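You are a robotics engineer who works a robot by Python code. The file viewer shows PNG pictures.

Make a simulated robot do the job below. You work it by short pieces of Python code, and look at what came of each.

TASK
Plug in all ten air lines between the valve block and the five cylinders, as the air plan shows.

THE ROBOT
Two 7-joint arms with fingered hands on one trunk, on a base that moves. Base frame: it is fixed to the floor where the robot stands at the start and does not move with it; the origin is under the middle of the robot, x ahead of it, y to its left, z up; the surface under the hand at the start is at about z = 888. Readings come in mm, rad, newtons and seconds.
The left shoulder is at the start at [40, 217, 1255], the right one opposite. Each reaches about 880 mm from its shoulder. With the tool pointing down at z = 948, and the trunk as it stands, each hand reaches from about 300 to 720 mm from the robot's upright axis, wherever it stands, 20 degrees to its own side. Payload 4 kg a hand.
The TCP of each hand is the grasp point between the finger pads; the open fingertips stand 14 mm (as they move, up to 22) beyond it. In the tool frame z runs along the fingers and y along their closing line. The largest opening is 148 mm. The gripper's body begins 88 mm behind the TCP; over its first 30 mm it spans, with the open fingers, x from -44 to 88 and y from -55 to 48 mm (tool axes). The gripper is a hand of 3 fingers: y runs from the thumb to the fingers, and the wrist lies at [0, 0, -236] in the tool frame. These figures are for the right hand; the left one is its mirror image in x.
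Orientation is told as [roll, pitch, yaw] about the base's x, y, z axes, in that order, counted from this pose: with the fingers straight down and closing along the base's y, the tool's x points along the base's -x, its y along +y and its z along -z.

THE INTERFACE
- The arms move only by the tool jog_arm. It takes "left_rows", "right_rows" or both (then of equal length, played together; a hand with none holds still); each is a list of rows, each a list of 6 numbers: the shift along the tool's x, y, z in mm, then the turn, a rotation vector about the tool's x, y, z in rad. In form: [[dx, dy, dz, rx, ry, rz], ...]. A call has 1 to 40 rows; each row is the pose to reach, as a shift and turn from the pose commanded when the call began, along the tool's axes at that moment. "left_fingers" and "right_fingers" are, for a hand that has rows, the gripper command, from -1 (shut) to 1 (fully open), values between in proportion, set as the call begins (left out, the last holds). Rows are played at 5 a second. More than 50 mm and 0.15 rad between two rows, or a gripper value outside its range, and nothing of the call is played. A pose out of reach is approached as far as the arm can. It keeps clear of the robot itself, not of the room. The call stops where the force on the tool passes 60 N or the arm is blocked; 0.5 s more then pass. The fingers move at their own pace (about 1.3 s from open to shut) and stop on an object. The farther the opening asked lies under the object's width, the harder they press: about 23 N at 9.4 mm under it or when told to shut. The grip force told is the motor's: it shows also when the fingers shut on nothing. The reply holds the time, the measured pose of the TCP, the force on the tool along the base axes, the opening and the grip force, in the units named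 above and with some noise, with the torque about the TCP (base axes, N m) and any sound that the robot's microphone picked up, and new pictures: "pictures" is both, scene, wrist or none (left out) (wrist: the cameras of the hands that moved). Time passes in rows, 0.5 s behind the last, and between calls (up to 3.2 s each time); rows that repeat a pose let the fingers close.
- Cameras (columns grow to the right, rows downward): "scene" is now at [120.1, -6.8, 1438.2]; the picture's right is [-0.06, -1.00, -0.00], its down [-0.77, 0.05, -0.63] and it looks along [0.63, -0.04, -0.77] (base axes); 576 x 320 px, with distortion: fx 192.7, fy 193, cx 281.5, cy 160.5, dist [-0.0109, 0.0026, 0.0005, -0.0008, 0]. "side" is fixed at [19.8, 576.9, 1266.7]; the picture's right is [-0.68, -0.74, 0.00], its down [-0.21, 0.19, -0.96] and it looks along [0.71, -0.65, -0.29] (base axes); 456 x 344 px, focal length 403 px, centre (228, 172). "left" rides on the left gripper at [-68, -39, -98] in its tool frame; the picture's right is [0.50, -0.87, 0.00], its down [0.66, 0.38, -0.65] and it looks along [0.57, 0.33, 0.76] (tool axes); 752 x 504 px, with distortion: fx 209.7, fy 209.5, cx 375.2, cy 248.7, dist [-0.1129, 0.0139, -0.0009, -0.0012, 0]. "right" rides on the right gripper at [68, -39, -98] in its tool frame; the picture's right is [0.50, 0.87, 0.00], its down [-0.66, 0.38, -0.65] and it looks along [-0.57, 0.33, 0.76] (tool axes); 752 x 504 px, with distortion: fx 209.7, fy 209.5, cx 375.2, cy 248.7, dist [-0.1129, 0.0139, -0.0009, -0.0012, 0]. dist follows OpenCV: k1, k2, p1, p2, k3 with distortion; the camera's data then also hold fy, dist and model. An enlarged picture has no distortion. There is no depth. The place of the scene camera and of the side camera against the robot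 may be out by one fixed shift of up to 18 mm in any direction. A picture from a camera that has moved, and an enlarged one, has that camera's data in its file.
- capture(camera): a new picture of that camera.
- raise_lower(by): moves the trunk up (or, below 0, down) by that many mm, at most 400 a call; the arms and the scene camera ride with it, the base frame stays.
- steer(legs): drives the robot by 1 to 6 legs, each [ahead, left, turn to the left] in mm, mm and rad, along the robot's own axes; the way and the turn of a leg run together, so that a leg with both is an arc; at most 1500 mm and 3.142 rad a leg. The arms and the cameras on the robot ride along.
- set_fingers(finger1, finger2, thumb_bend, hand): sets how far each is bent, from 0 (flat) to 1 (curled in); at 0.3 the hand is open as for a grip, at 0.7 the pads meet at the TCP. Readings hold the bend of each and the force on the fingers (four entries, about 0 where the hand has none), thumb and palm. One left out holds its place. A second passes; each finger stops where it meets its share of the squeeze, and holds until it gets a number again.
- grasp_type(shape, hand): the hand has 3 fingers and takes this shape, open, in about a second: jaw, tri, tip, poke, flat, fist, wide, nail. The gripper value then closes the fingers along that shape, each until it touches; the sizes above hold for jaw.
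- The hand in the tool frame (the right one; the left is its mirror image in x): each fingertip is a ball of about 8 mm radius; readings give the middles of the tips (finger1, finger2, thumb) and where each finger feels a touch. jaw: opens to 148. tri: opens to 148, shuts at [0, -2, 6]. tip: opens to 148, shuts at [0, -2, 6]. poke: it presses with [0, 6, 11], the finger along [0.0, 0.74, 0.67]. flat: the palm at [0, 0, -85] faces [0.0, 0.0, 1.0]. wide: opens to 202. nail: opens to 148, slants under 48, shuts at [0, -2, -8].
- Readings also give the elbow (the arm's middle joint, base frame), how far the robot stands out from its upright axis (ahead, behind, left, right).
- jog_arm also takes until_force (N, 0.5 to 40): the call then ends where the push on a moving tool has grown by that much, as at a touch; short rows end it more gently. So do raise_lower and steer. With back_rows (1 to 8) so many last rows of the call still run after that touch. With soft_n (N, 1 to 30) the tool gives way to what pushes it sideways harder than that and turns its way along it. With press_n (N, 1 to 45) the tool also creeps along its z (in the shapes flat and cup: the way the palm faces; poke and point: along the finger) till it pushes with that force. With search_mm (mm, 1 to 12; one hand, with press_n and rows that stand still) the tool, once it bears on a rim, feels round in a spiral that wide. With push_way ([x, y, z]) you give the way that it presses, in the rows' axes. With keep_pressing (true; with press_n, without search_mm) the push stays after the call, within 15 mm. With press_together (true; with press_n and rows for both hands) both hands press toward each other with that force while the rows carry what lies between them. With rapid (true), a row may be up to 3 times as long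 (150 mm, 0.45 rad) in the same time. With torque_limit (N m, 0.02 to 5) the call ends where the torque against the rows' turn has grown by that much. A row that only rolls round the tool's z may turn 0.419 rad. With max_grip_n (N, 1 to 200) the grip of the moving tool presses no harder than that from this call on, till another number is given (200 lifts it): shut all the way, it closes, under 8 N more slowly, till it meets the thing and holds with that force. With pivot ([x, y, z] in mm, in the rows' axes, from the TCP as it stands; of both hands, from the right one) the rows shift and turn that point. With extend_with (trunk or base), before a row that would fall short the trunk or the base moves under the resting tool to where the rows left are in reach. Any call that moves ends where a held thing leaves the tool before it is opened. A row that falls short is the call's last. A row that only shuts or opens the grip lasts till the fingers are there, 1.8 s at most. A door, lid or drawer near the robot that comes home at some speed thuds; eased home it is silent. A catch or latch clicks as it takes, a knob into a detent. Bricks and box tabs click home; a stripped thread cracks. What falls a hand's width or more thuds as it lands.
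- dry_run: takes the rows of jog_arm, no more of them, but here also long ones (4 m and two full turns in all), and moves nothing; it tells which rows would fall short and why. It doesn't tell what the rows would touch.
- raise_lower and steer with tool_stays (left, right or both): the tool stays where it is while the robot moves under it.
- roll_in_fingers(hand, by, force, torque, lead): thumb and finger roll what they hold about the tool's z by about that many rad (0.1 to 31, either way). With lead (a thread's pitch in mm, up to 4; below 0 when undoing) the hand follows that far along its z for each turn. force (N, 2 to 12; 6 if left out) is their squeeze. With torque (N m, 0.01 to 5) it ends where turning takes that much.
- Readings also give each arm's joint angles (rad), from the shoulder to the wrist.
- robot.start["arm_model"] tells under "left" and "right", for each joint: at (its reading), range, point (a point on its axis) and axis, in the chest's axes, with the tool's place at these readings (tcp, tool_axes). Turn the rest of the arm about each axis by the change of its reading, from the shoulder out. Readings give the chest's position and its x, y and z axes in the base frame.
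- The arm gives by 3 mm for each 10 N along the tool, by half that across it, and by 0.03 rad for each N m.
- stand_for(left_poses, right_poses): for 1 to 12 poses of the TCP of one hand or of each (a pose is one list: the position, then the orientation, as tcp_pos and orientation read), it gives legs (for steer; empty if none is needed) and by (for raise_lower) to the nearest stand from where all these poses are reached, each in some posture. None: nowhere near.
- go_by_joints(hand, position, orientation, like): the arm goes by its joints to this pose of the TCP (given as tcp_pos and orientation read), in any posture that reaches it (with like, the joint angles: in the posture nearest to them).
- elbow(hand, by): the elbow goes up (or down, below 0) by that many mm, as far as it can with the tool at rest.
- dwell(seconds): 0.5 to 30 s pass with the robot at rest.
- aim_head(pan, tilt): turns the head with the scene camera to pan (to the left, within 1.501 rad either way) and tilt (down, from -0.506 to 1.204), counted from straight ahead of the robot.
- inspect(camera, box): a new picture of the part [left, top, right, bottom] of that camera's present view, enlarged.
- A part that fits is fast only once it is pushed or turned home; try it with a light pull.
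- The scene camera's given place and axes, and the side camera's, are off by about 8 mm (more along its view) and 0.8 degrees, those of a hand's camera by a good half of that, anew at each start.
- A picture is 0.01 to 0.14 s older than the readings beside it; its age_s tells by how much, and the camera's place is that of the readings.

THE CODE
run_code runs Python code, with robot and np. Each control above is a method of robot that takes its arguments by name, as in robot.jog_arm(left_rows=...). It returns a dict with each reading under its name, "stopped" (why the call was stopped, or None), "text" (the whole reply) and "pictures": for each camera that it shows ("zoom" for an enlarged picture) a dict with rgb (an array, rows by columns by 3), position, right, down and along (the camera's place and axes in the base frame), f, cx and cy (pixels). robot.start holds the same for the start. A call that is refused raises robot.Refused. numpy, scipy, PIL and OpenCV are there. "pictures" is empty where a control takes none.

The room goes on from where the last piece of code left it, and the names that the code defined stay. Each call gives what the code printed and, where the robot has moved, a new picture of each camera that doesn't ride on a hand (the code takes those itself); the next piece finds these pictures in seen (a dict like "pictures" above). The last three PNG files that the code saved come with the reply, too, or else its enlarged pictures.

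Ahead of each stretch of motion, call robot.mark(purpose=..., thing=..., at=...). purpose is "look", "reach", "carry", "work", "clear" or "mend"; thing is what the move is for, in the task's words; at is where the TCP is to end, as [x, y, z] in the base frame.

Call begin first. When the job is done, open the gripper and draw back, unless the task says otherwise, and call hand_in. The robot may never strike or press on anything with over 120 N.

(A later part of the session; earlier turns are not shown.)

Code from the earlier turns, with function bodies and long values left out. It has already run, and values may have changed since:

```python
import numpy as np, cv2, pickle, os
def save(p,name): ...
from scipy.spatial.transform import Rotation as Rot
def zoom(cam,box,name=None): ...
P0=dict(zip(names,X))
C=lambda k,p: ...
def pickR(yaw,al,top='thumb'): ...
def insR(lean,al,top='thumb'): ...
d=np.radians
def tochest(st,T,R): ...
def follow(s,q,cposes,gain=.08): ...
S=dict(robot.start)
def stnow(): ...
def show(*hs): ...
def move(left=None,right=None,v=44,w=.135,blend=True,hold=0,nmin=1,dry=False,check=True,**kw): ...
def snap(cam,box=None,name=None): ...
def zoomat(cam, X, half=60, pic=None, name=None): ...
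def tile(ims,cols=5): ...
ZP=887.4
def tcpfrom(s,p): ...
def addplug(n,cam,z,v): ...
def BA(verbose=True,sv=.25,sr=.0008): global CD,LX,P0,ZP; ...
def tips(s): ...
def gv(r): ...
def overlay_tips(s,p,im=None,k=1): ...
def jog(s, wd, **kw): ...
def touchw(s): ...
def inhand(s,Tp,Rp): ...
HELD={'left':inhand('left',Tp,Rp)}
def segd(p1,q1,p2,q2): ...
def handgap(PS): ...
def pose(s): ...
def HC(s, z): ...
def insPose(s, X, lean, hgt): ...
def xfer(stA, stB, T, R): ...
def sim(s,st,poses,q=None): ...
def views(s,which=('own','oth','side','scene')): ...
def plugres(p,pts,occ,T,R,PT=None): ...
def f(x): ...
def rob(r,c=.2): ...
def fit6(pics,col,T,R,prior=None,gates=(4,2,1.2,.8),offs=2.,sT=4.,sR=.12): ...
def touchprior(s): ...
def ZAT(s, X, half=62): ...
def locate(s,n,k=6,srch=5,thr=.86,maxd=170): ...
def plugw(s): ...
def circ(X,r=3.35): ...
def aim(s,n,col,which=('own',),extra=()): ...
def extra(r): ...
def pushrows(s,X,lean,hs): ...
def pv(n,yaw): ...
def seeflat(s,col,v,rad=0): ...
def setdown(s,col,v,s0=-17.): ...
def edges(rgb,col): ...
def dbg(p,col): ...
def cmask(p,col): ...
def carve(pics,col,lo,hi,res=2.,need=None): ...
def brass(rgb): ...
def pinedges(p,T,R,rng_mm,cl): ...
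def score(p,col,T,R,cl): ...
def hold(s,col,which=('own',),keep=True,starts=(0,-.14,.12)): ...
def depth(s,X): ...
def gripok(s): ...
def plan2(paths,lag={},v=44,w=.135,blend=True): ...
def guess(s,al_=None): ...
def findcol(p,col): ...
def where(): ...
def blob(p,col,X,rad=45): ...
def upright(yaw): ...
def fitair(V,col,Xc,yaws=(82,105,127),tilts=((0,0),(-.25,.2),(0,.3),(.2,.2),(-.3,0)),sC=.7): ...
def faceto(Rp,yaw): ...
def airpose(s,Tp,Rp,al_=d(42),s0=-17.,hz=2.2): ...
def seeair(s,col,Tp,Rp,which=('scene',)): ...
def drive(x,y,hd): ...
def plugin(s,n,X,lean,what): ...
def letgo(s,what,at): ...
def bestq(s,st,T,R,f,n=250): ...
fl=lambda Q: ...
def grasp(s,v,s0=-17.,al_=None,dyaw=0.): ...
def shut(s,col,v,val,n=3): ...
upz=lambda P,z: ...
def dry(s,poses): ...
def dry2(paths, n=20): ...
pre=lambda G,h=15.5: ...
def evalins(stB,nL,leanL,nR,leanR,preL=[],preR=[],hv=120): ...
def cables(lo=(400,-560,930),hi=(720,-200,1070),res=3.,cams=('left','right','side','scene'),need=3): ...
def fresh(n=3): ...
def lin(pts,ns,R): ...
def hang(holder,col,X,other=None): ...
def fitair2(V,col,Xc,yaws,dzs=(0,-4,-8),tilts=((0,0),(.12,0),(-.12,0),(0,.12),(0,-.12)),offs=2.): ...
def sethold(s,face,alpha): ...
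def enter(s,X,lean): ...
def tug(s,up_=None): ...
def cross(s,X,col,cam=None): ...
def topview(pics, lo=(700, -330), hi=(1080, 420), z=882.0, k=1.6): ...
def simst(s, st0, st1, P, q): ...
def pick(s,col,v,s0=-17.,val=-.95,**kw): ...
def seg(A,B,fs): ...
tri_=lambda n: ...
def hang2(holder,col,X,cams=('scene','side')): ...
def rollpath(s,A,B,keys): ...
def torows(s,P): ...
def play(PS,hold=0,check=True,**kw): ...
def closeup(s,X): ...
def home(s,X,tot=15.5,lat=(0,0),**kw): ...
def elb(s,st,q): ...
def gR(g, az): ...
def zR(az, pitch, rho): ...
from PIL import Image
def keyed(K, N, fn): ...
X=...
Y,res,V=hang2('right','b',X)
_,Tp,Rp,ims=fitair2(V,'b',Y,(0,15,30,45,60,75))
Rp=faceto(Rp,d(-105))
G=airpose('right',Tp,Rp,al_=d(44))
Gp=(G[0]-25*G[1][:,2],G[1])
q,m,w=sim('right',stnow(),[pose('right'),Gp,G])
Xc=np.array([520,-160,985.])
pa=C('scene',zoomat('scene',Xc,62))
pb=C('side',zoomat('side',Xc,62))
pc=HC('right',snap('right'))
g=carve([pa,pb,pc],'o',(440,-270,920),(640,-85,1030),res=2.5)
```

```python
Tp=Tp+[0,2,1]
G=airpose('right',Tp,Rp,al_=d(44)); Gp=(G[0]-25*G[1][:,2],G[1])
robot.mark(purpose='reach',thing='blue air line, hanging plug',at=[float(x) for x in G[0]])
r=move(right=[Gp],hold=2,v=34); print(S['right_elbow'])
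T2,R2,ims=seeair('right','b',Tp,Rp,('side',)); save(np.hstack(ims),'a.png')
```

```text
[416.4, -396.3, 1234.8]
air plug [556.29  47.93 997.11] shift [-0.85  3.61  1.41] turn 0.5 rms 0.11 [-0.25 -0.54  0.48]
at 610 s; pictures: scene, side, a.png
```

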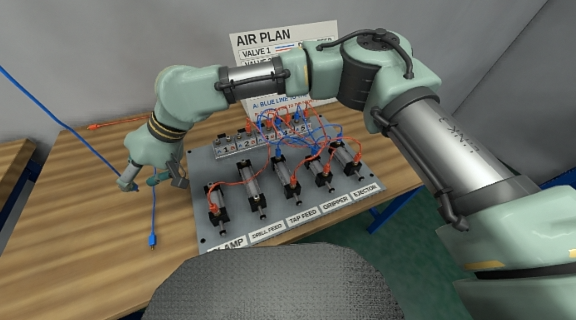

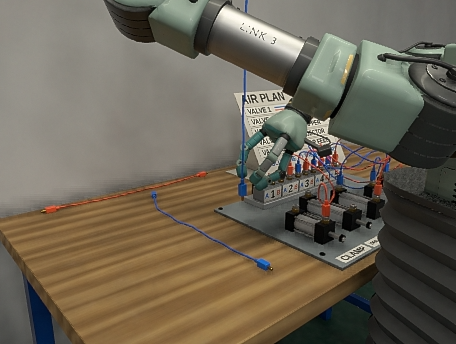

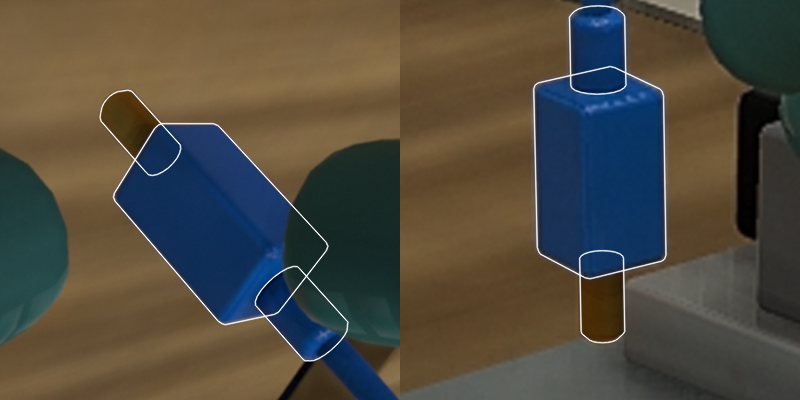

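```python
def catch(s,col,Tp,Rp,which=('side',)):
    G=airpose(s,Tp,Rp,al_=d(44))
    r=move(**{s:[G],s+'_fingers':gv(20)},hold=1,v=20)
    T3,R3,ims=seeair(s,col,Tp,Rp,which); tp=(tips(s)-T3)@R3; mid=(tp[0]+tp[1])/2; print('mid',mid.round(1))
    dv=R3@(np.array([-18.0,0,1.0])-mid)
    if np.linalg.norm(dv)>4.5: return False,T3,R3,ims
    r=jog(s,[dv]*4,**{s+'_fingers':-.95}); print('ff',S[s+'_finger forces'],'bend',S[s+'_bend'],'w',S[s+'_grip_width'],'F',S[s+'_ft_force'])
    HELD[s]=guess(s,d(38)); return True,T3,R3,ims+hold(s,col,('own',)+tuple(which))
ok,T2,R2,ims=catch('right','b',T2,R2); print(ok); ims+=hold('left','b'); save(tile(ims,3),'a.png')
```

```text
air plug [557.3   48.37 996.43] shift [ 1.01  0.45 -0.68] turn 0.4 rms 0.11 [-0.66 -1.02  0.69]
mid [-17.5   0.    1.3]
ff [14.9, 14.8, 0.0, 0.0, 9.9, 0.0] bend [0.68, 0.69, 0.68] w 11.2 F [0.6, -0.2, -0.2]
right scores [0.2, -0.0, 0.2] rms 0.12 alpha 35.2 face [ 0.65 -2.42 18.58] change [ 0.45  0.38 -1.83] 2.9 deg touches [[-15.4, -6.2, 2.1], [-14.6, 6.6, 1.8], [-10.4, 0.2, 6.8]]
True
left scores [2.8, 3.3, 3.2] rms 0.05 alpha 37.3 face [ 0.55 -2.05 18.28] change [-0.22  0.4  -0.09] 0.8 deg touches [[-14.8, 6.1, 1.7], [-13.8, -6.3, 2.6], [-7.9, -0.3, 6.3]]
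at 622 s; pictures: scene, side, a.png
```

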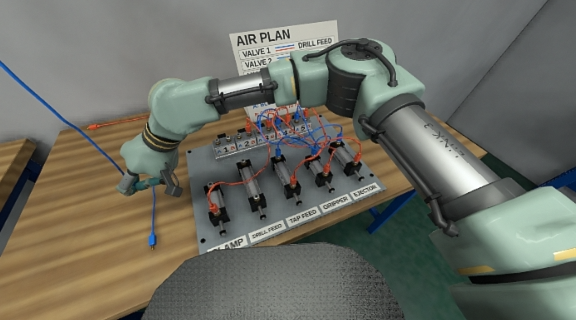

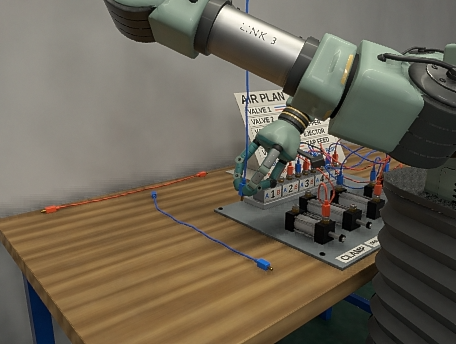

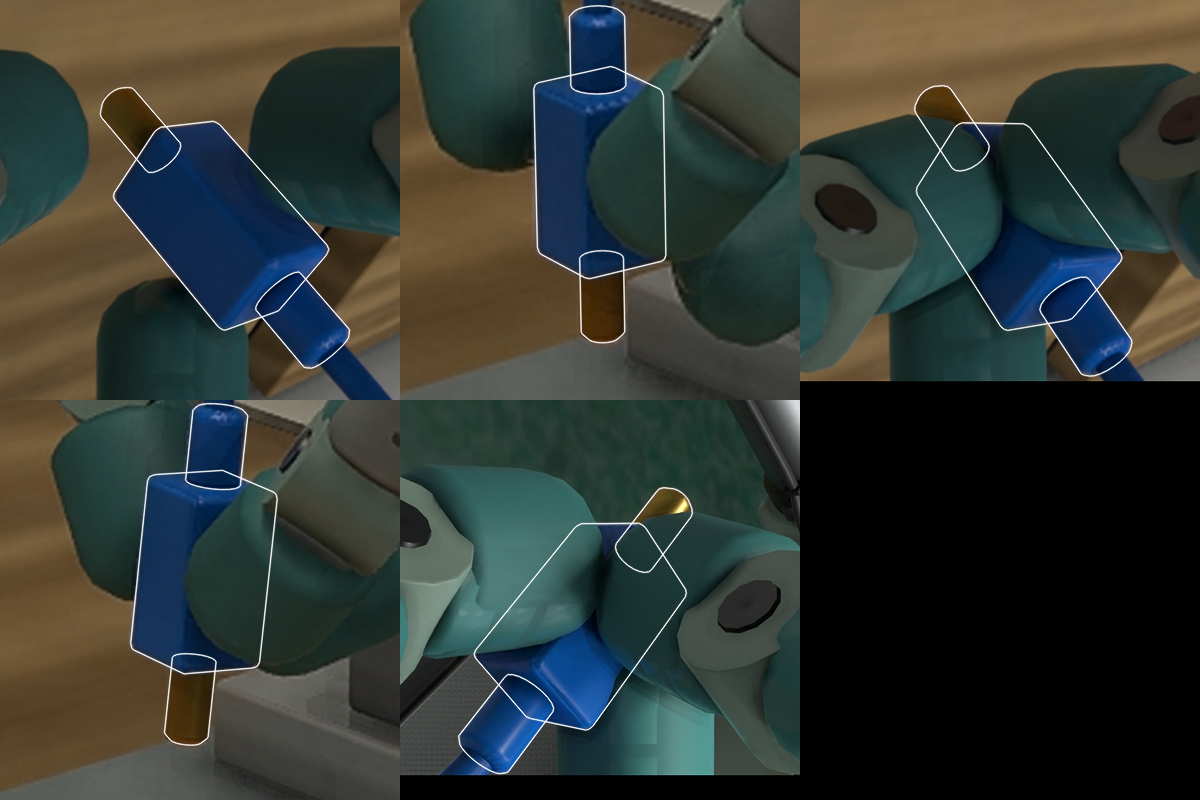

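```python
def zpar(R):
    z=R[:,2]; az=np.arctan2(z[1],z[0]); pit=np.arcsin(-z[2]); rho=Rot.from_matrix(zR(az,pit,0).T@R).as_rotvec()[2]; return np.degrees([az,pit,rho])
zp=lambda v:(v[:3],zR(d(v[3]),d(v[4]),d(v[5])))
def chk(PS):
    print('gap',handgap(PS).min(),'dist',[round(np.linalg.norm(a[0]-b[0])) for a,b in zip(PS['left'],PS['right'])][::2])
    print('R in L',[ (a[1].T@(b[0]-a[0])).round().tolist() for a,b in zip(PS['left'],PS['right'])][::4])
    print('L in R',[ (b[1].T@(a[0]-b[0])).round().tolist() for a,b in zip(PS['left'],PS['right'])][::4])
    for s in PS:
        q,m,w=sim(s,stnow(),[pose(s)]+PS[s]); P=[pose(s)]+PS[s]
        print(s,q.round(1),m,w,elb(s,stnow(),q),'step %.0f %.3f'%(max(np.linalg.norm(a[0]-b[0]) for a,b in zip(P[1:],P[:-1])), max(Rot.from_matrix(a[1].T@b[1]).magnitude() for a,b in zip(P[1:],P[:-1]))))
TL,RL=pose('left'); TR,RR=pose('right'); pL=zpar(RL); pR=zpar(RR); print(pL,pR)
leR=d(-92); HR=insPose('right',P0['clampR'],leR,20); pH=zpar(HR[1]); print(HR[0],pH)
for sg in (1,-1):
    r0=(pL[2]%360) if sg>0 else (pL[2]%360)-360
    KL=[[0,*TL,pL[0],pL[1],r0],[.3,568,95,1400,-100,34,r0*.74],[.62,600,155,1290,-108,44,r0*.38],[1,630,150,1180,-116,52,0]]
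    KR=[[0,*TR,*pR],[.3,551,-15,1030,*(pR*.7+pH*.3)],[.68,542,-92,1030,*pH],[1,*HR[0],*pH]]
    PS={'left':keyed(KL,26,zp),'right':keyed(KR,26,zp)}; print(sg); chk(PS)
```

```text
[-100.13   29.84 -179.86] [78.77 48.    0.32]
[ 540.37 -111.29  979.51] [88.   54.77 -1.52]
1
gap 292.0 dist [453, 437, 414, 396, 383, 373, 367, 361, 352, 344, 342, 342, 342]
R in L [[-6.0, 413.0, 186.0], [-127.0, 307.0, 247.0], [-180.0, 142.0, 307.0], [-97.0, -4.0, 353.0], [20.0, -14.0, 351.0], [57.0, 48.0, 334.0], [36.0, 91.0, 327.0]]
L in R [[1.0, 269.0, -365.0], [4.0, 299.0, -286.0], [-4.0, 326.0, -201.0], [-33.0, 346.0, -117.0], [-63.0, 342.0, -55.0], [-78.0, 333.0, -19.0], [-89.0, 330.0, -11.0]]
left [ 2.2  1.3 -1.9  1.3 -1.6  2.3  0.9] 0.27 0.0 [ 440.  358. 1276.] step 20 0.150
right [ 1.5  0.2 -1.6  1.6  2.1 -1.2 -0.2] 0.27 0.0 [ 385. -482. 1184.] step 11 0.024
-1
gap 292.0 dist [453, 437, 414, 396, 383, 373, 367, 361, 352, 344, 342, 342, 342]
R in L [[7.0, 413.0, 186.0], [121.0, 309.0, 247.0], [178.0, 144.0, 307.0], [96.0, 14.0, 353.0], [4.0, 24.0, 351.0], [-3.0, 74.0, 334.0], [32.0, 93.0, 327.0]]
L in R [[1.0, 269.0, -365.0], [4.0, 299.0, -286.0], [-4.0, 326.0, -201.0], [-33.0, 346.0, -117.0], [-63.0, 342.0, -55.0], [-78.0, 333.0, -19.0], [-89.0, 330.0, -11.0]]
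left [ 2.3  1.2 -2.   1.3 -1.6  2.3 -3. ] 0.0 727.0 [ 438.  357. 1285.] step 20 0.181
right [ 1.5  0.2 -1.6  1.6  2.1 -1.2 -0.2] 0.27 0.0 [ 385. -482. 1184.] step 11 0.024
at 622 s; pictures: none, as the robot has not moved
```

```python
r0=pL[2]%360
KL=[[0,*TL,pL[0],pL[1],r0],[.3,605,90,1398,-94,34,r0*.76],[.62,655,135,1280,-98,45,r0*.39],[1,635,145,1180,-114,52,0]]
PS={'left':keyed(KL,27,zp),'right':keyed(KR,27,zp)}; chk(PS)
print(robot.dry_run(**{s+'_rows':torows(s,p) for s,p in PS.items()})['text'][:200])
```

```text
gap 292.0 dist [453, 438, 416, 398, 385, 373, 363, 356, 349, 341, 339, 340, 339, 339]
R in L [[-4.0, 413.0, 186.0], [-87.0, 325.0, 244.0], [-134.0, 203.0, 299.0], [-97.0, 96.0, 336.0], [-31.0, 71.0, 340.0], [-3.0, 82.0, 329.0], [14.0, 91.0, 327.0]]
L in R [[0.0, 269.0, -365.0], [-16.0, 300.0, -288.0], [-41.0, 323.0, -206.0], [-84.0, 329.0, -129.0], [-113.0, 323.0, -65.0], [-111.0, 320.0, -24.0], [-98.0, 325.0, -14.0]]
left [ 2.2  1.3 -1.9  1.3 -1.6  2.3  0.9] 0.48 0.0 [ 443.  357. 1273.] step 20 0.158
right [ 1.5  0.2 -1.6  1.6  2.1 -1.2 -0.2] 0.27 0.0 [ 385. -482. 1184.] step 10 0.023
every row is in reach
left fingertips at the last pose, as now bent (base frame): [[621.0, 145.0, 1179.0], [642.0, 136.0, 1179.0], [636.0, 150.0, 1174.0]]
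right fingertips at the last pose, as now ben
at 625 s; pictures: scene, side
```

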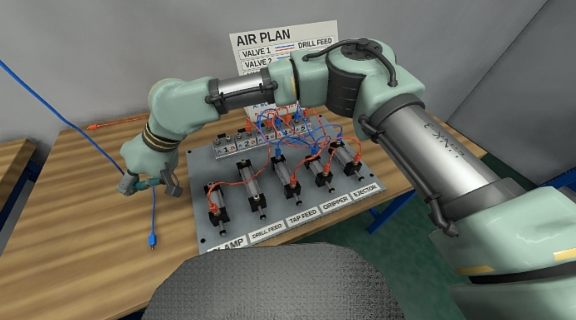

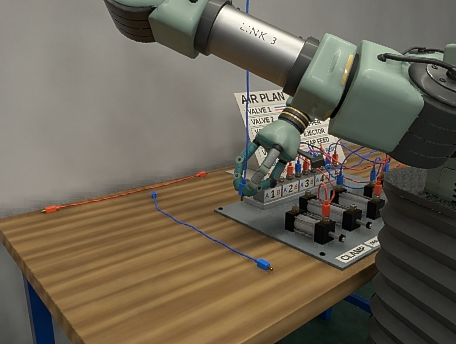

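```python
leR=d(-103); HR=insPose('right',P0['clampR'],leR,20); pH=zpar(HR[1])
KR=[[0,*TR,*pR],[.3,551,-15,1030,*(pR*.7+pH*.3)],[.68,542,-88,1028,*pH],[1,*HR[0],*pH]]
PS={'left':keyed(KL,30,zp),'right':keyed(KR,30,zp)}; chk(PS)
robot.mark(purpose='carry',thing='blue air line to the clamp rear port',at=[float(x) for x in HR[0]])
r=play(PS,hold=3); show(); print(S['right_elbow'])
X,ims=aim('right','clampR','b',extra=('side',)); save(np.hstack(ims),'a.png')
save(np.vstack([snap('left')['rgb'],snap('right')['rgb']]),'b.png')
```

```text
gap 292.0 dist [454, 441, 421, 404, 390, 380, 369, 360, 353, 347, 341, 339, 339, 340, 339]
R in L [[-3.0, 414.0, 186.0], [-77.0, 340.0, 236.0], [-129.0, 229.0, 289.0], [-120.0, 124.0, 326.0], [-57.0, 74.0, 340.0], [-18.0, 73.0, 332.0], [1.0, 85.0, 329.0], [15.0, 92.0, 326.0]]
L in R [[0.0, 268.0, -366.0], [-12.0, 296.0, -299.0], [-30.0, 320.0, -221.0], [-51.0, 332.0, -151.0], [-69.0, 336.0, -84.0], [-67.0, 332.0, -36.0], [-59.0, 334.0, -11.0], [-46.0, 336.0, -7.0]]
left [ 2.2  1.3 -1.9  1.3 -1.6  2.3  0.9] 0.48 0.0 [ 443.  357. 1272.] step 18 0.143
right [ 1.6  0.2 -1.7  1.8  1.9 -1.   0. ] 0.26 0.0 [ 381. -490. 1206.] step 8 0.011
left T [ 635.2  146.8 1181.2] F [-0.8, -0.1, -0.5] tq [0.01, 0.01, 0.02] w 10.1 gf 16.1 q [ 1.85  1.28 -1.37  1.36 -1.85  2.48  0.94]
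   tips [[-10.6, 5.2, 4.4], [10.5, 4.7, 5.0], [0.1, -5.9, 3.6]] ff [18.1, 17.9, 0.0, 0.1, 2.2, 0.0] bend [0.68, 0.68, 0.69] [('left_touch', [[-5.4, 4.9, 4.6], [7.4, 4.7, 5.1], [0.2, -1.1, 6.8]])]
right T [ 537.9 -112.8  981.3] F [0.1, -0.2, 0.2] tq [0.01, 0.03, -0.02] w 10.6 gf 16.7 q [ 1.65  0.2  -1.75  1.8   1.96 -0.91  0.04]
   tips [[12.0, 5.3, 5.0], [-11.9, 4.9, 5.2], [0.2, -6.8, 2.7]] ff [18.7, 18.7, 0.1, 0.0, 4.2, 0.0] bend [0.68, 0.68, 0.68] [('right_touch', [[6.9, 4.9, 4.5], [-5.7, 4.8, 5.3], [0.6, -2.4, 7.2]])]
t 633.3 base [98.3, -104.4, -0.365] 1198.5
[378.3, -494.2, 1223.7]
right scores [1.7, 1.7, 1.6] rms 0.14 alpha 32.6 face [ 0.88 -1.81 18.72] change [0.23 0.61 0.14] 2.7 deg touches [[-15.5, -6.1, 1.8], [-14.9, 6.4, 1.9], [-9.3, -0.1, 6.7]]
port clampR seen ['drillR'] offset [-0.1   0.16 -0.14] res 0.0
tip - port [-0.68 -0.29 11.46] tilt 2.8
at 633 s; pictures: scene, side, a.png, b.png
```

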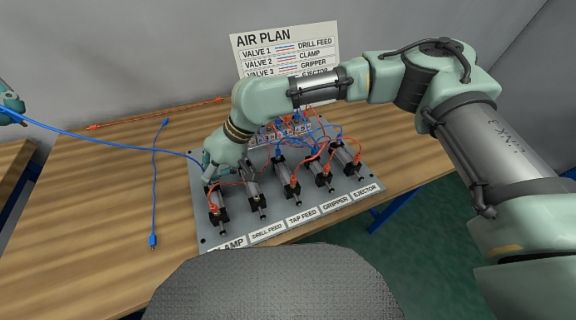

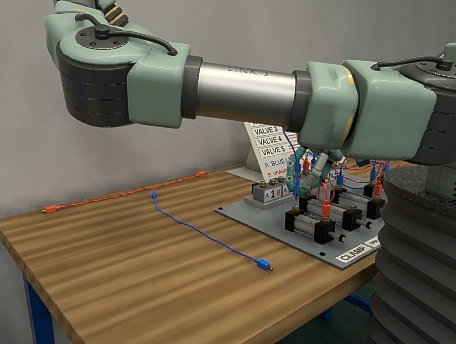

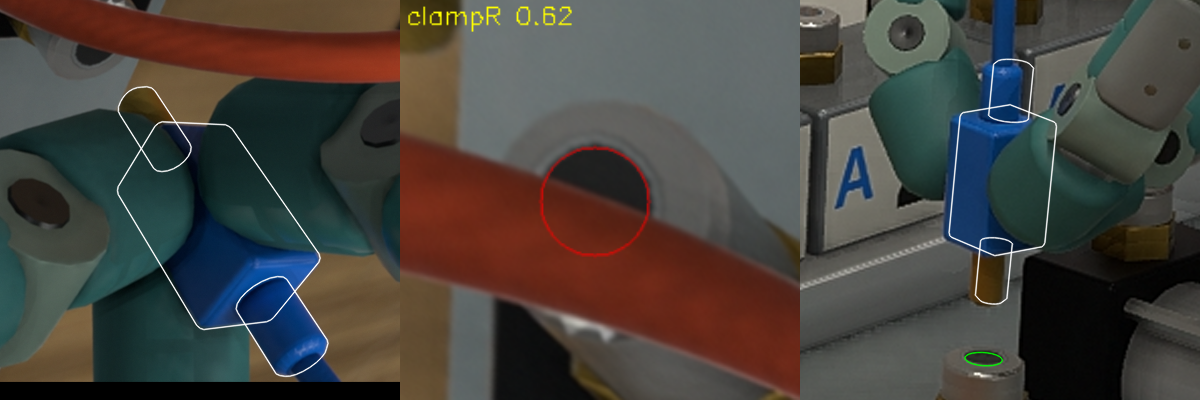

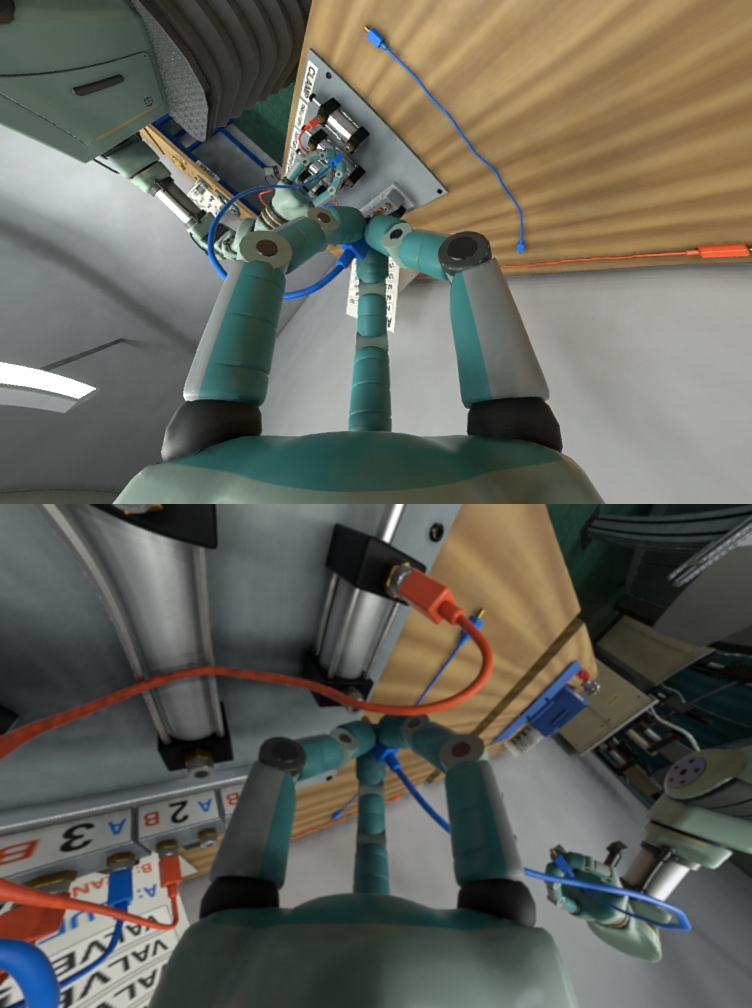

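```python
ok=plugin('right','clampR',X,leR,'blue air line into the clamp rear port'); print(ok)
save(C('side',zoomat('side',X+[0,0,25],38)),'a.png'); save(snap('right'),'b.png')
```

```text
entered [-0.36 -0.08 -5.39] F [-0.6, -1.2, 4.2] ff [19.5, 19.2, 0.1, 0.0, 5.4, 0.1]
heard snap
home [ -2.07  -1.15 -15.51] F [-1.8, -2.4, 13.1] ff [17.8, 17.3, 0.0, 0.1, 13.0, 0.0]
pull [0.1, -1.4, -7.0] None
True
at 639 s; pictures: scene, side, a.png, b.png
```

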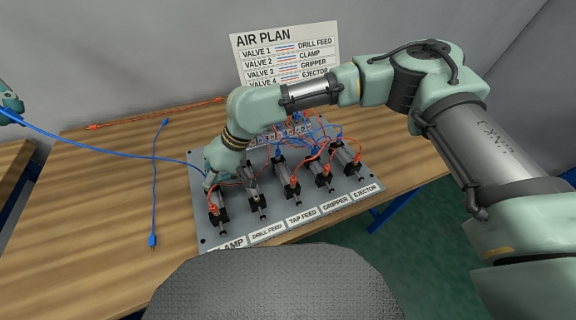

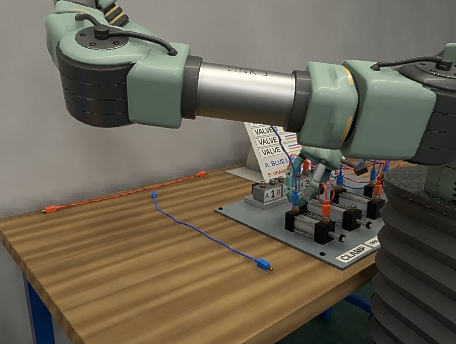

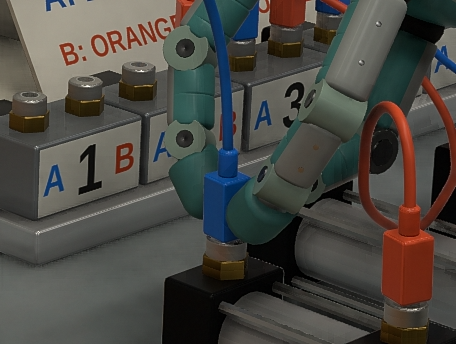

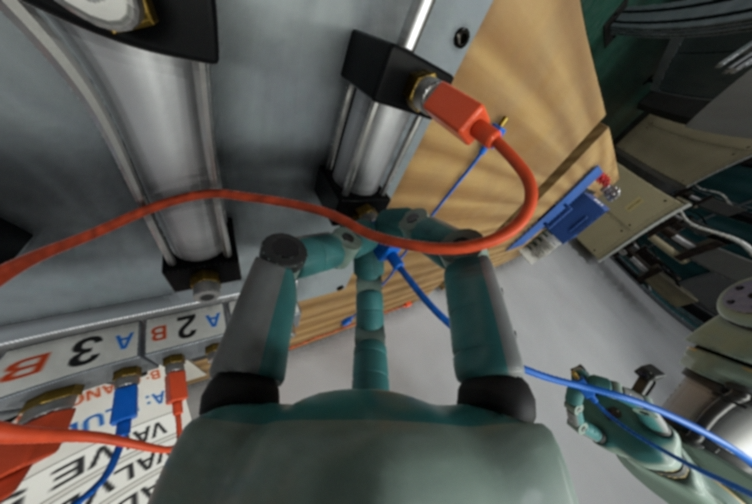

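```python
TR,RR=pose('right'); WR=(np.array([470,-170,1150.]),insR(d(-105),d(40)))
letgo('right','blue air line at the clamp rear port',WR[0])
r=move(right=[(TR-34*RR[:,2]+[2,0,0],RR)],v=12,until_force=4)
print(S['right_ft_force'],S['right_finger forces'])
save(C('side',zoomat('side',X+[0,0,35],38)),'a.png'); save(snap('right'),'b.png')
```

```text
open [0.1, 0.0, 0.0, 0.1, 2.4, 0.1] [-0.3, -2.5, 0.0]
[0.5, 0.0, 0.9] [0.0, 0.0, 0.0, 0.0, 0.1, 0.1]
at 642 s; pictures: scene, side, a.png, b.png
```

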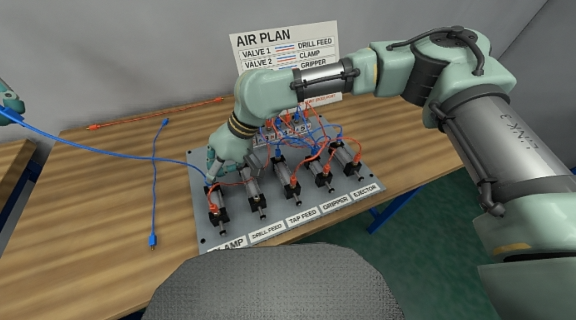

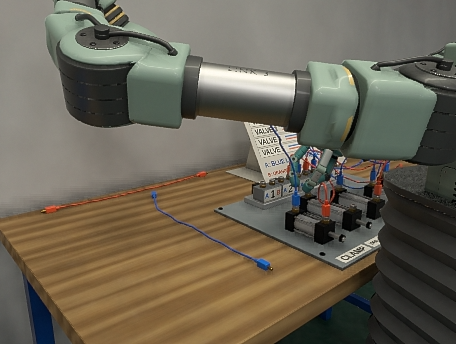

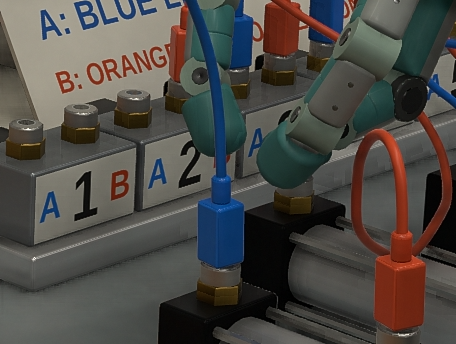

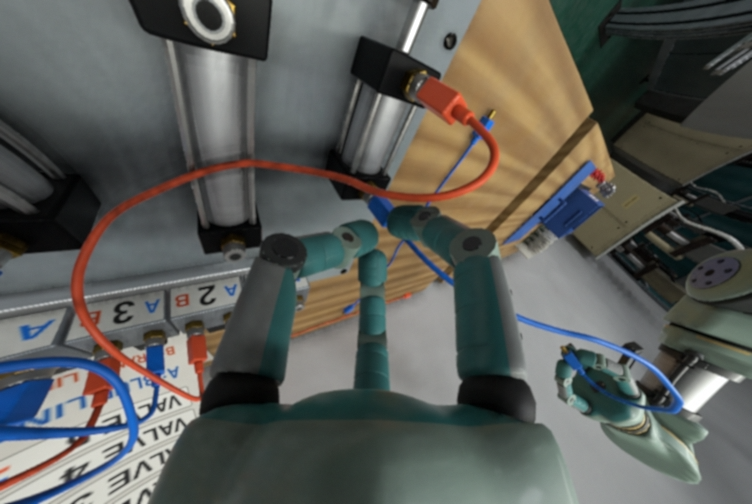

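```python
TR,RR=pose('right'); WR=(np.array([462,-175,1180.]),insR(d(-105),d(40)))
ims=hold('left','b')
leL=d(48); HL=insPose('left',P0['2A'],leL,21)
PS=plan2({'right':[(TR-60*RR[:,2]+[4,0,10],RR),WR],'left':[(np.array([715,-50,1125.]),insR(d(54),d(36))),(HL[0]+[10,18,50],HL[1]),HL]},lag={'left':3},v=38)
print(handgap(PS),[round(np.linalg.norm(a[0]-P0['clampR'])) for a in PS['left']])
robot.mark(purpose='carry',thing='blue air line to valve port 2A',at=[float(x) for x in HL[0]])
r=play(PS,hold=3); show(); print(S['right_elbow'],S['left_elbow'])
X,ims=aim('left','2A','b',extra=('side',)); save(np.hstack(ims),'a.png')
save(np.vstack([snap('left')['rgb'],snap('right')['rgb']]),'b.png')
```

```text
left scores [-1.5, -1.6, -1.3] rms 0.13 alpha 35.8 face [ 0.52 -1.71 18.43] change [-0.03  0.34  0.15] 1.5 deg touches [[-15.4, 6.6, 2.5], [-14.5, -7.2, 3.0], [-9.4, 1.0, 6.7]]
[350. 349. 349. 337. 321. 308. 302. 297. 290. 285. 276. 270. 269. 272. 278. 285. 288.] [357, 357, 357, 347, 329, 308, 289, 275, 264, 254, 237, 222, 212, 208, 203, 196, 193]
left T [ 686.8 -216.9  987.2] F [-0.3, -0.6, 0.0] tq [-0.01, 0.01, -0.01] w 10.4 gf 17.5 q [ 1.45  0.45 -1.34  1.   -1.75  1.88  1.19]
   tips [[-10.6, 5.2, 4.4], [11.7, 5.6, 4.0], [0.1, -5.9, 3.6]] ff [19.0, 19.1, 0.0, 0.1, 2.7, 0.0] bend [0.68, 0.68, 0.69] [('left_touch', [[-5.8, 4.6, 4.6], [5.8, 4.8, 4.5], [0.0, -1.1, 5.0]])]
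right T [ 461.9 -177.3 1182.3] F [-0.8, -0.6, -0.1] tq [-0.01, 0.02, 0.01] w 7.0 gf 0.1 q [ 2.03  0.5  -1.55  2.03  2.43 -1.07  0.12]
   tips [[16.6, 9.4, 6.6], [-17.3, 8.6, 5.8], [0.4, -4.3, 2.5]] ff [0.0, 0.0, 0.0, 0.1, 0.1, 0.0] bend [0.64, 0.64, 0.69] []
t 647.5 base [98.3, -104.4, -0.365] 1194.3
[286.8, -564.2, 1344.1] [581.9, 84.4, 1161.0]
left scores [16.3, 12.6, 15.7] rms 0.16 alpha 33.9 face [ 0.04 -1.68 17.77] change [-0.48  0.02 -0.66] 1.9 deg touches [[-14.6, 5.6, 1.6], [-14.5, -5.9, 2.6], [-10.9, 0.4, 6.7]]
port 2A seen ['2A', '1B', '1A', 'drillR'] offset [0.1  0.54 0.27] res 0.3
tip - port [-1.75 -1.1   9.39] tilt 1.5
at 648 s; pictures: scene, side, a.png, b.png
```

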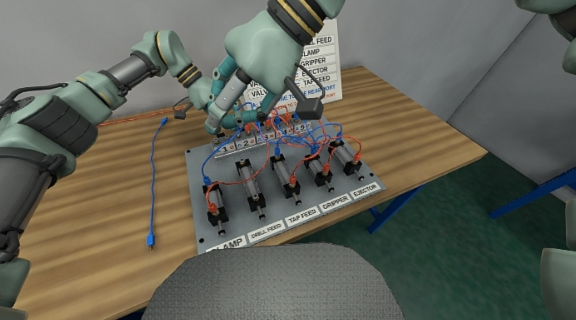

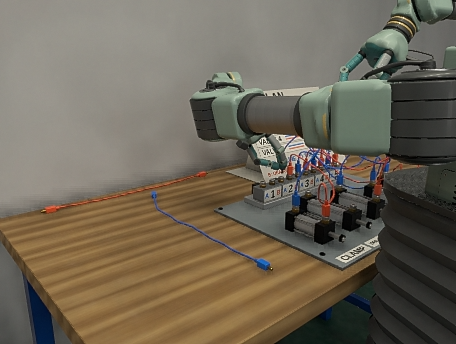

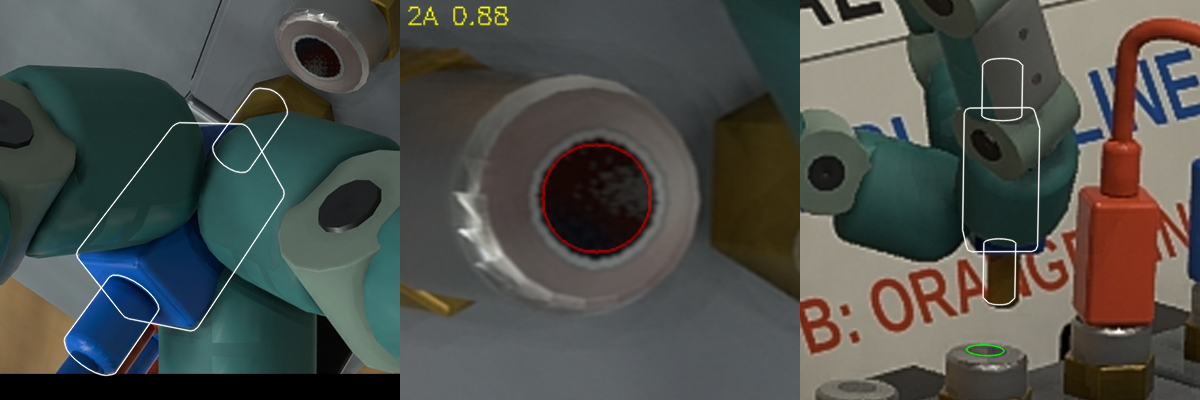

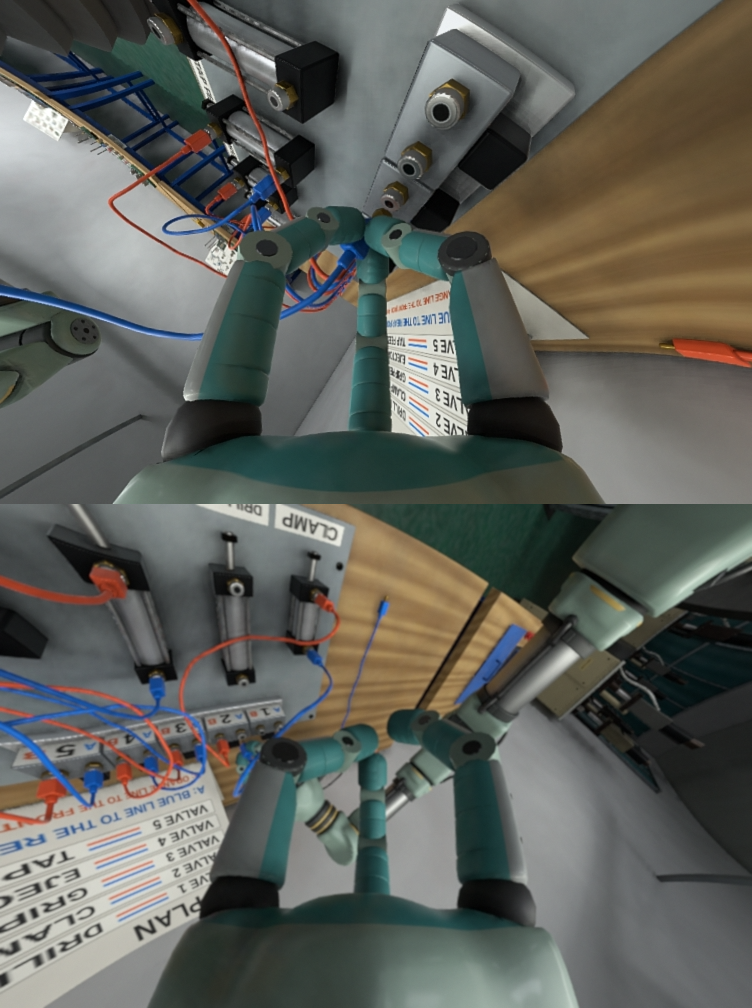

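```python
ok=plugin('left','2A',X,leL,'blue air line into valve port 2A'); print(ok)
save(C('side',zoomat('side',X+[-30,20,40],60)),'a.png'); save(snap('left'),'b.png'); save(ZAT('right',X+[-30,30,70],90),'c.png')
```

```text
entered [ 0.14  1.47 -4.26] F [-0.7, 0.1, 3.8] ff [20.3, 19.4, 0.1, 0.0, 2.3, 0.1]
heard snap
home [  0.33   1.39 -12.67] F [-0.8, 2.4, 15.5] ff [23.7, 22.1, 0.0, 0.1, 2.0, 0.0]
pull [-0.6, -1.1, -5.6] None
True
at 653 s; pictures: scene, side, a.png, b.png, c.png
```

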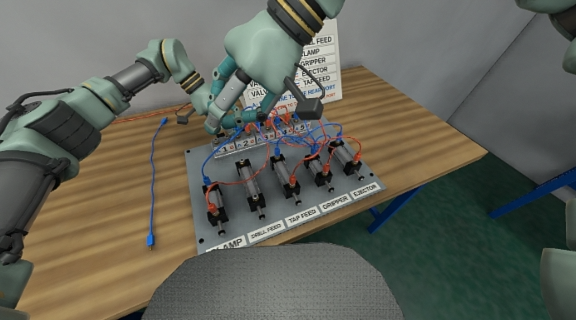

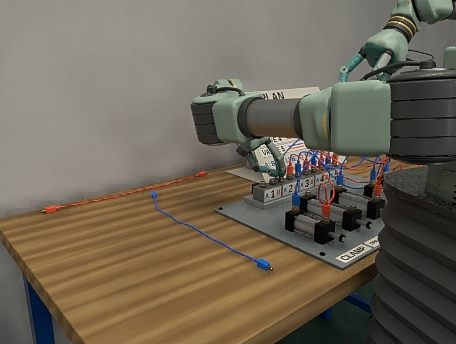

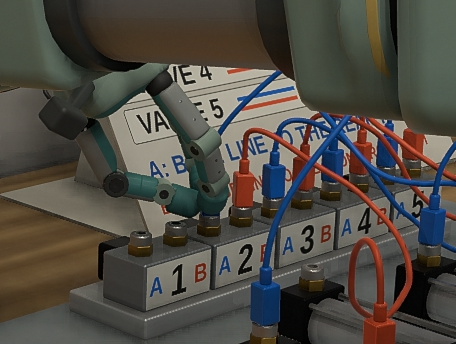

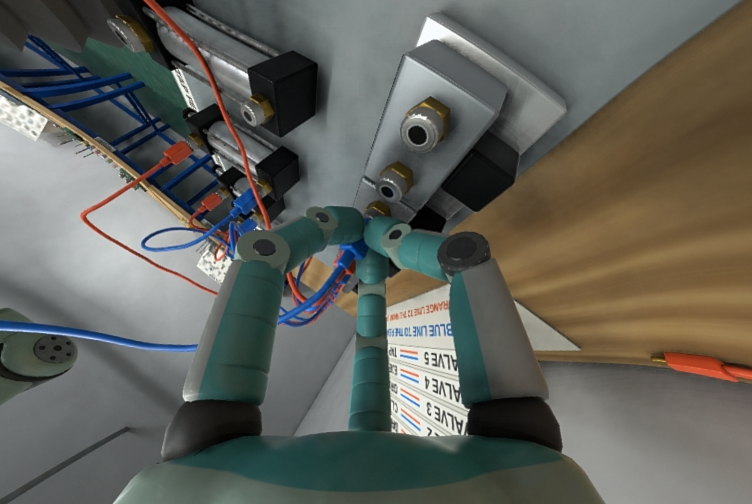

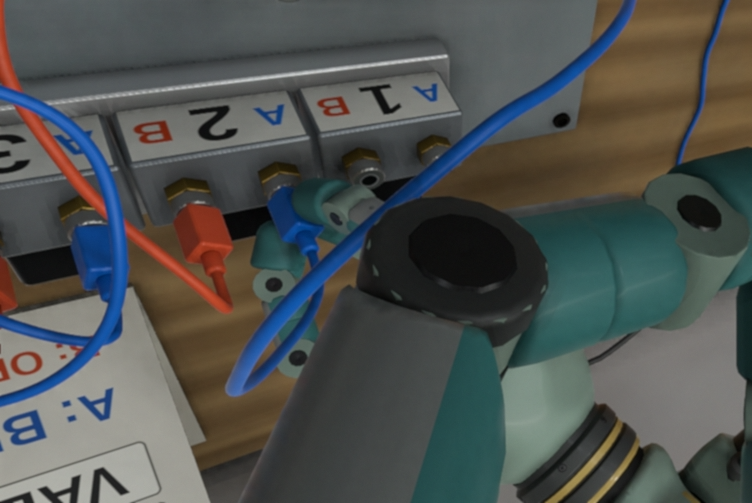

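```python
TL,RL=pose('left')
letgo('left','blue air line at valve port 2A',TL-70*RL[:,2])
r=move(left=[(TL-34*RL[:,2]+[3,3,0],RL)],v=12,until_force=4)
print(S['left_ft_force'],S['left_finger forces'])
save(np.vstack([snap('left')['rgb'],ZAT('right',X+[-30,30,70],90)['rgb']]),'a.png')
ps=C('side',zoom('side',[20,150,250,323]))
save(ps,'b.png')
pc=C('scene',zoomat('scene',[980,60,885],70)); 
save(np.vstack([topview([ps],lo=(820,-330),hi=(1080,330)),topview([pc],lo=(820,-330),hi=(1080,330))]),'c.png')
```

```text
open [0.0, 0.0, 0.0, 0.0, 0.3, 0.1] [0.7, 1.5, 0.1]
[-0.2, -0.3, 0.2] [0.0, 0.1, 0.1, 0.0, 0.0, 0.1]
at 656 s; pictures: scene, side, a.png, b.png, c.png
```

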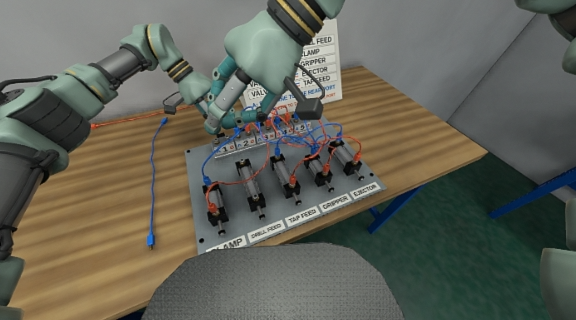

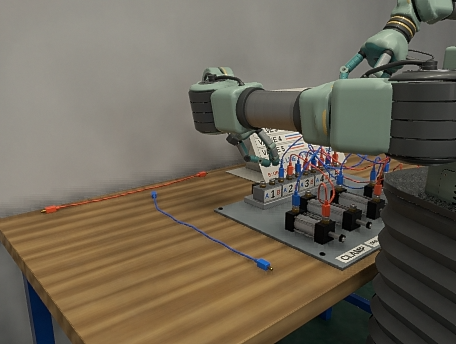

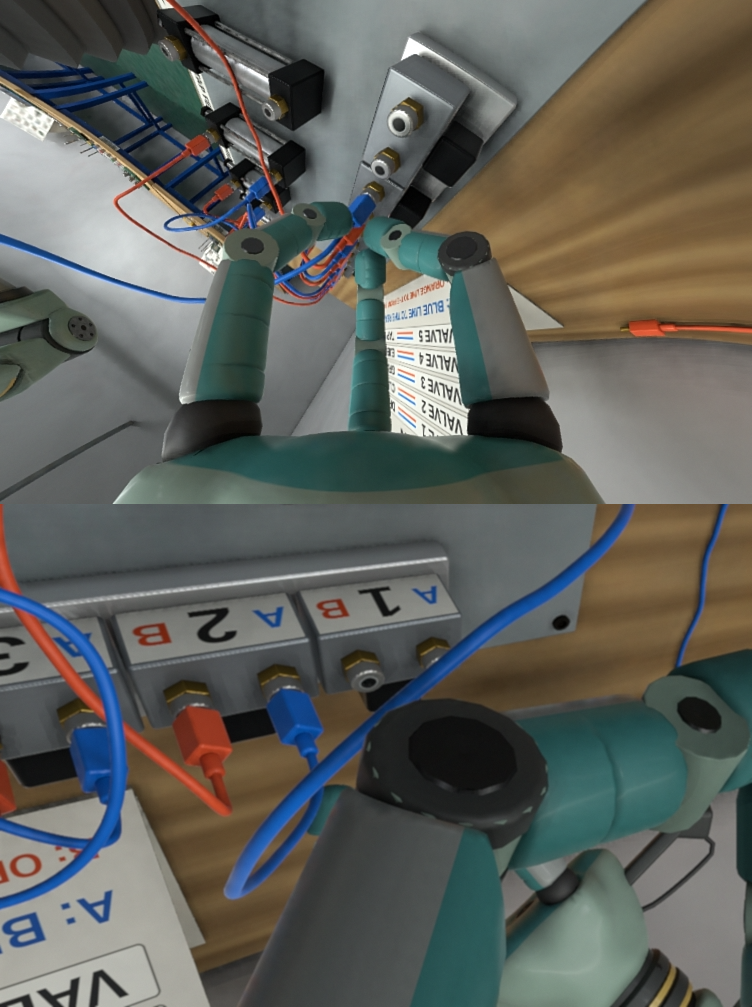

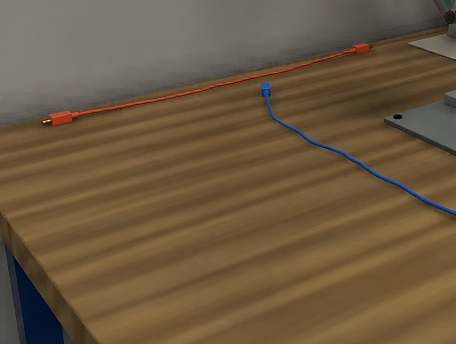

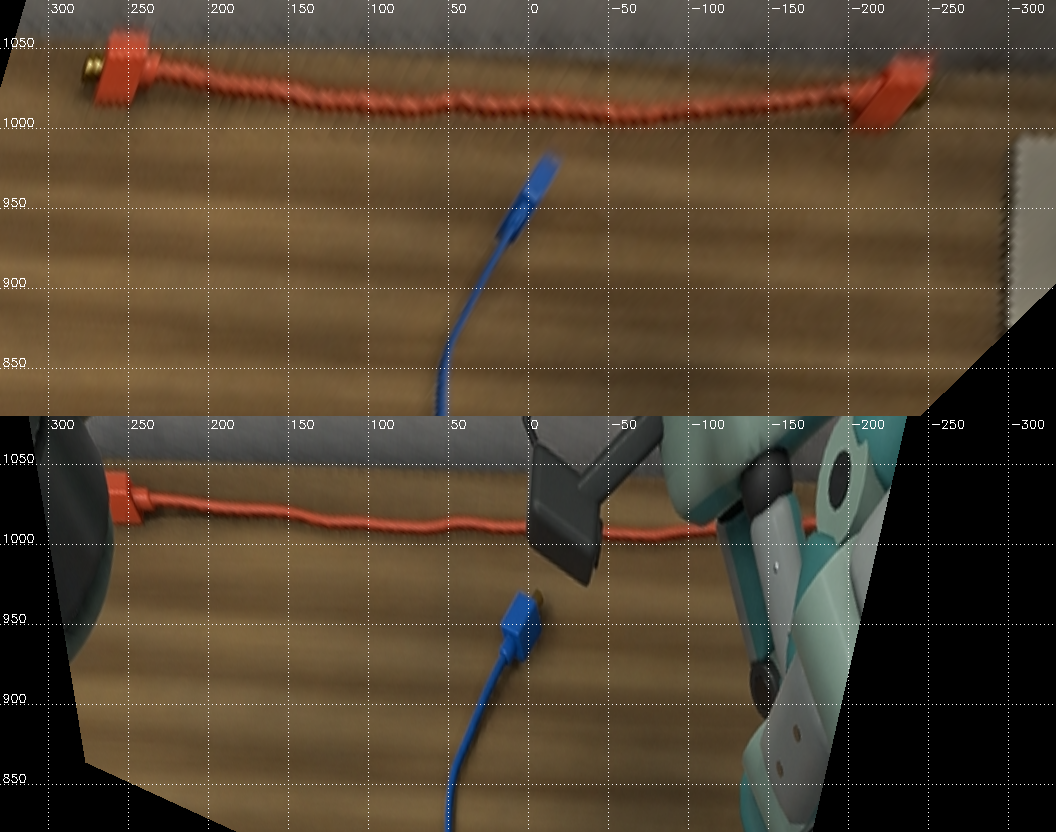

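```python
TL,RL=pose('left')
A=(TL-45*RL[:,2]+14*np.array([np.cos(leL),np.sin(leL),0]),RL)
B=(np.array([815,-75,1040.]),pickR(d(-50),d(48)))
path=rollpath('left',A,B,[(.25,.22,[0,12,22]),(.5,.5,[0,15,28]),(.78,.8,[0,8,18])])
q1,m,w=sim('left',stnow(),[pose('left'),A]+path); print(q1.round(1),m,w)
cz=stnow()[3]
for st in ((118,-100,d(-60),cz),(112,-110,d(-55),cz),(118,-130,d(-60),cz),(105,-110,d(-50),cz)):
    # tool stays while the base moves
    cp=[tochest(tuple(np.array(stnow())+(np.array(st)-stnow())*f),*B) for f in np.linspace(0,1,14)[1:]]
    qs,m,w=follow('left',q1,cp); q2=qs[-1]; print(np.round(st,2),'drive',round(m,2),round(w,1),q2.round(1))
    for yw in (-35,-45):
        Rk=pickR(d(yw),d(45)); K=[B,(np.array([1004,-92,930.]),Rk),(np.array([1004,-92,901.]),Rk),(np.array([924,-92,901.]),Rk)]
        q3,m,w=sim('left',st,K,q2); print('   rake',yw,m,w,q3.round(1),elb('left',st,q3))
    for pv in ((965,-215,-60),(965,-220,-75),(950,-225,-90)):
        G=grasp('left',np.array([pv[0],pv[1],d(pv[2]),ZP]),al_=d(44)); q4,m,w=sim('left',st,[K[-1],pre(G,30),G],q3); print('   pick',pv,m,w,q4.round(1))
```

```text
roll 2.09 0.66 0.0 [ 1.5  0.9 -1.4  1.6 -2.   1.1 -0.2]
roll 4.19 0.0 800.3 [ 1.3  0.4 -2.5  0.  -1.7  2.9  2.6]
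[ 1.5  0.9 -1.4  1.6 -2.   1.1 -0.2] 0.62 0.0
[ 118.   -100.     -1.05 1193.8 ] drive 0.48 0.0 [ 1.4  2.1 -1.4  2.  -1.9  1.  -0.1]
   rake -35 0.53 0.0 [ 1.4  1.8 -1.9  1.7 -2.3  0.5  0.7] [ 620.  190. 1190.]
   rake -45 0.57 0.0 [ 1.4  1.8 -1.9  1.6 -1.8  0.4  0.1] [ 619.  192. 1193.]
   pick (965, -215, -60) 0.72 0.0 [ 1.4  1.5 -1.8  1.2 -1.   0.5 -0.8]
   pick (965, -220, -75) 0.64 0.0 [ 1.4  1.4 -1.9  0.9 -0.6  0.9 -1.6]
   pick (950, -225, -90) 0.4 0.0 [ 1.3  1.2 -1.9  0.4 -0.6  1.4 -2. ]
[ 112.   -110.     -0.96 1193.8 ] drive 0.53 0.0 [ 1.4  1.9 -1.4  2.  -1.9  1.  -0.1]
   rake -35 0.6 0.0 [ 1.3  1.6 -1.8  1.6 -2.3  0.5  0.6] [ 614.  187. 1187.]
   rake -45 0.65 0.0 [ 1.4  1.6 -1.8  1.5 -1.7  0.4 -0. ] [ 613.  189. 1186.]
   pick (965, -215, -60) 0.77 0.0 [ 1.3  1.3 -1.7  1.1 -1.   0.5 -0.9]
   pick (965, -220, -75) 0.71 0.0 [ 1.3  1.2 -1.7  0.7 -0.8  1.  -1.6]
   pick (950, -225, -90) 0.16 13.8 [ 1.3  1.  -1.7  0.3 -0.8  1.4 -2. ]
[ 118.   -130.     -1.05 1193.8 ] drive 0.44 0.0 [ 1.4  2.1 -1.5  2.  -1.8  1.  -0.2]
   rake -35 0.51 0.0 [ 1.5  1.8 -1.9  1.7 -2.2  0.5  0.6] [ 607.  177. 1191.]
   rake -45 0.47 0.0 [ 1.4  1.8 -1.9  1.5 -1.6  0.3 -0.1] [ 608.  176. 1195.]
   pick (965, -215, -60) 0.63 0.0 [ 1.4  1.5 -1.9  1.2 -0.9  0.5 -1. ]
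   pick (965, -220, -75) 0.55 0.0 [ 1.4  1.4 -2.   0.9 -0.5  0.9 -1.6]
   pick (950, -225, -90) 0.4 0.0 [ 1.3  1.2 -2.   0.4 -0.5  1.4 -2.1]
[ 105.   -110.     -0.87 1193.8 ] drive 0.59 0.0 [ 1.4  1.8 -1.4  1.9 -1.9  1.  -0.1]
   rake -35 0.65 0.0 [ 1.2  1.5 -1.6  1.5 -2.2  0.5  0.5] [ 607.  189. 1173.]
   rake -45 0.7 0.0 [ 1.3  1.5 -1.7  1.4 -1.7  0.4 -0.1] [ 607.  190. 1174.]
   pick (965, -215, -60) 0.92 0.0 [ 1.2  1.2 -1.5  1.  -1.2  0.7 -0.9]
   pick (965, -220, -75) 0.47 0.0 [ 1.2  1.  -1.5  0.5 -1.   1.1 -1.6]
   pick (950, -225, -90) 0.35 37.1 [ 1.3  1.  -1.5  0.4 -1.   1.4 -1.9]
at 656 s; pictures: none, as the robot has not moved
```

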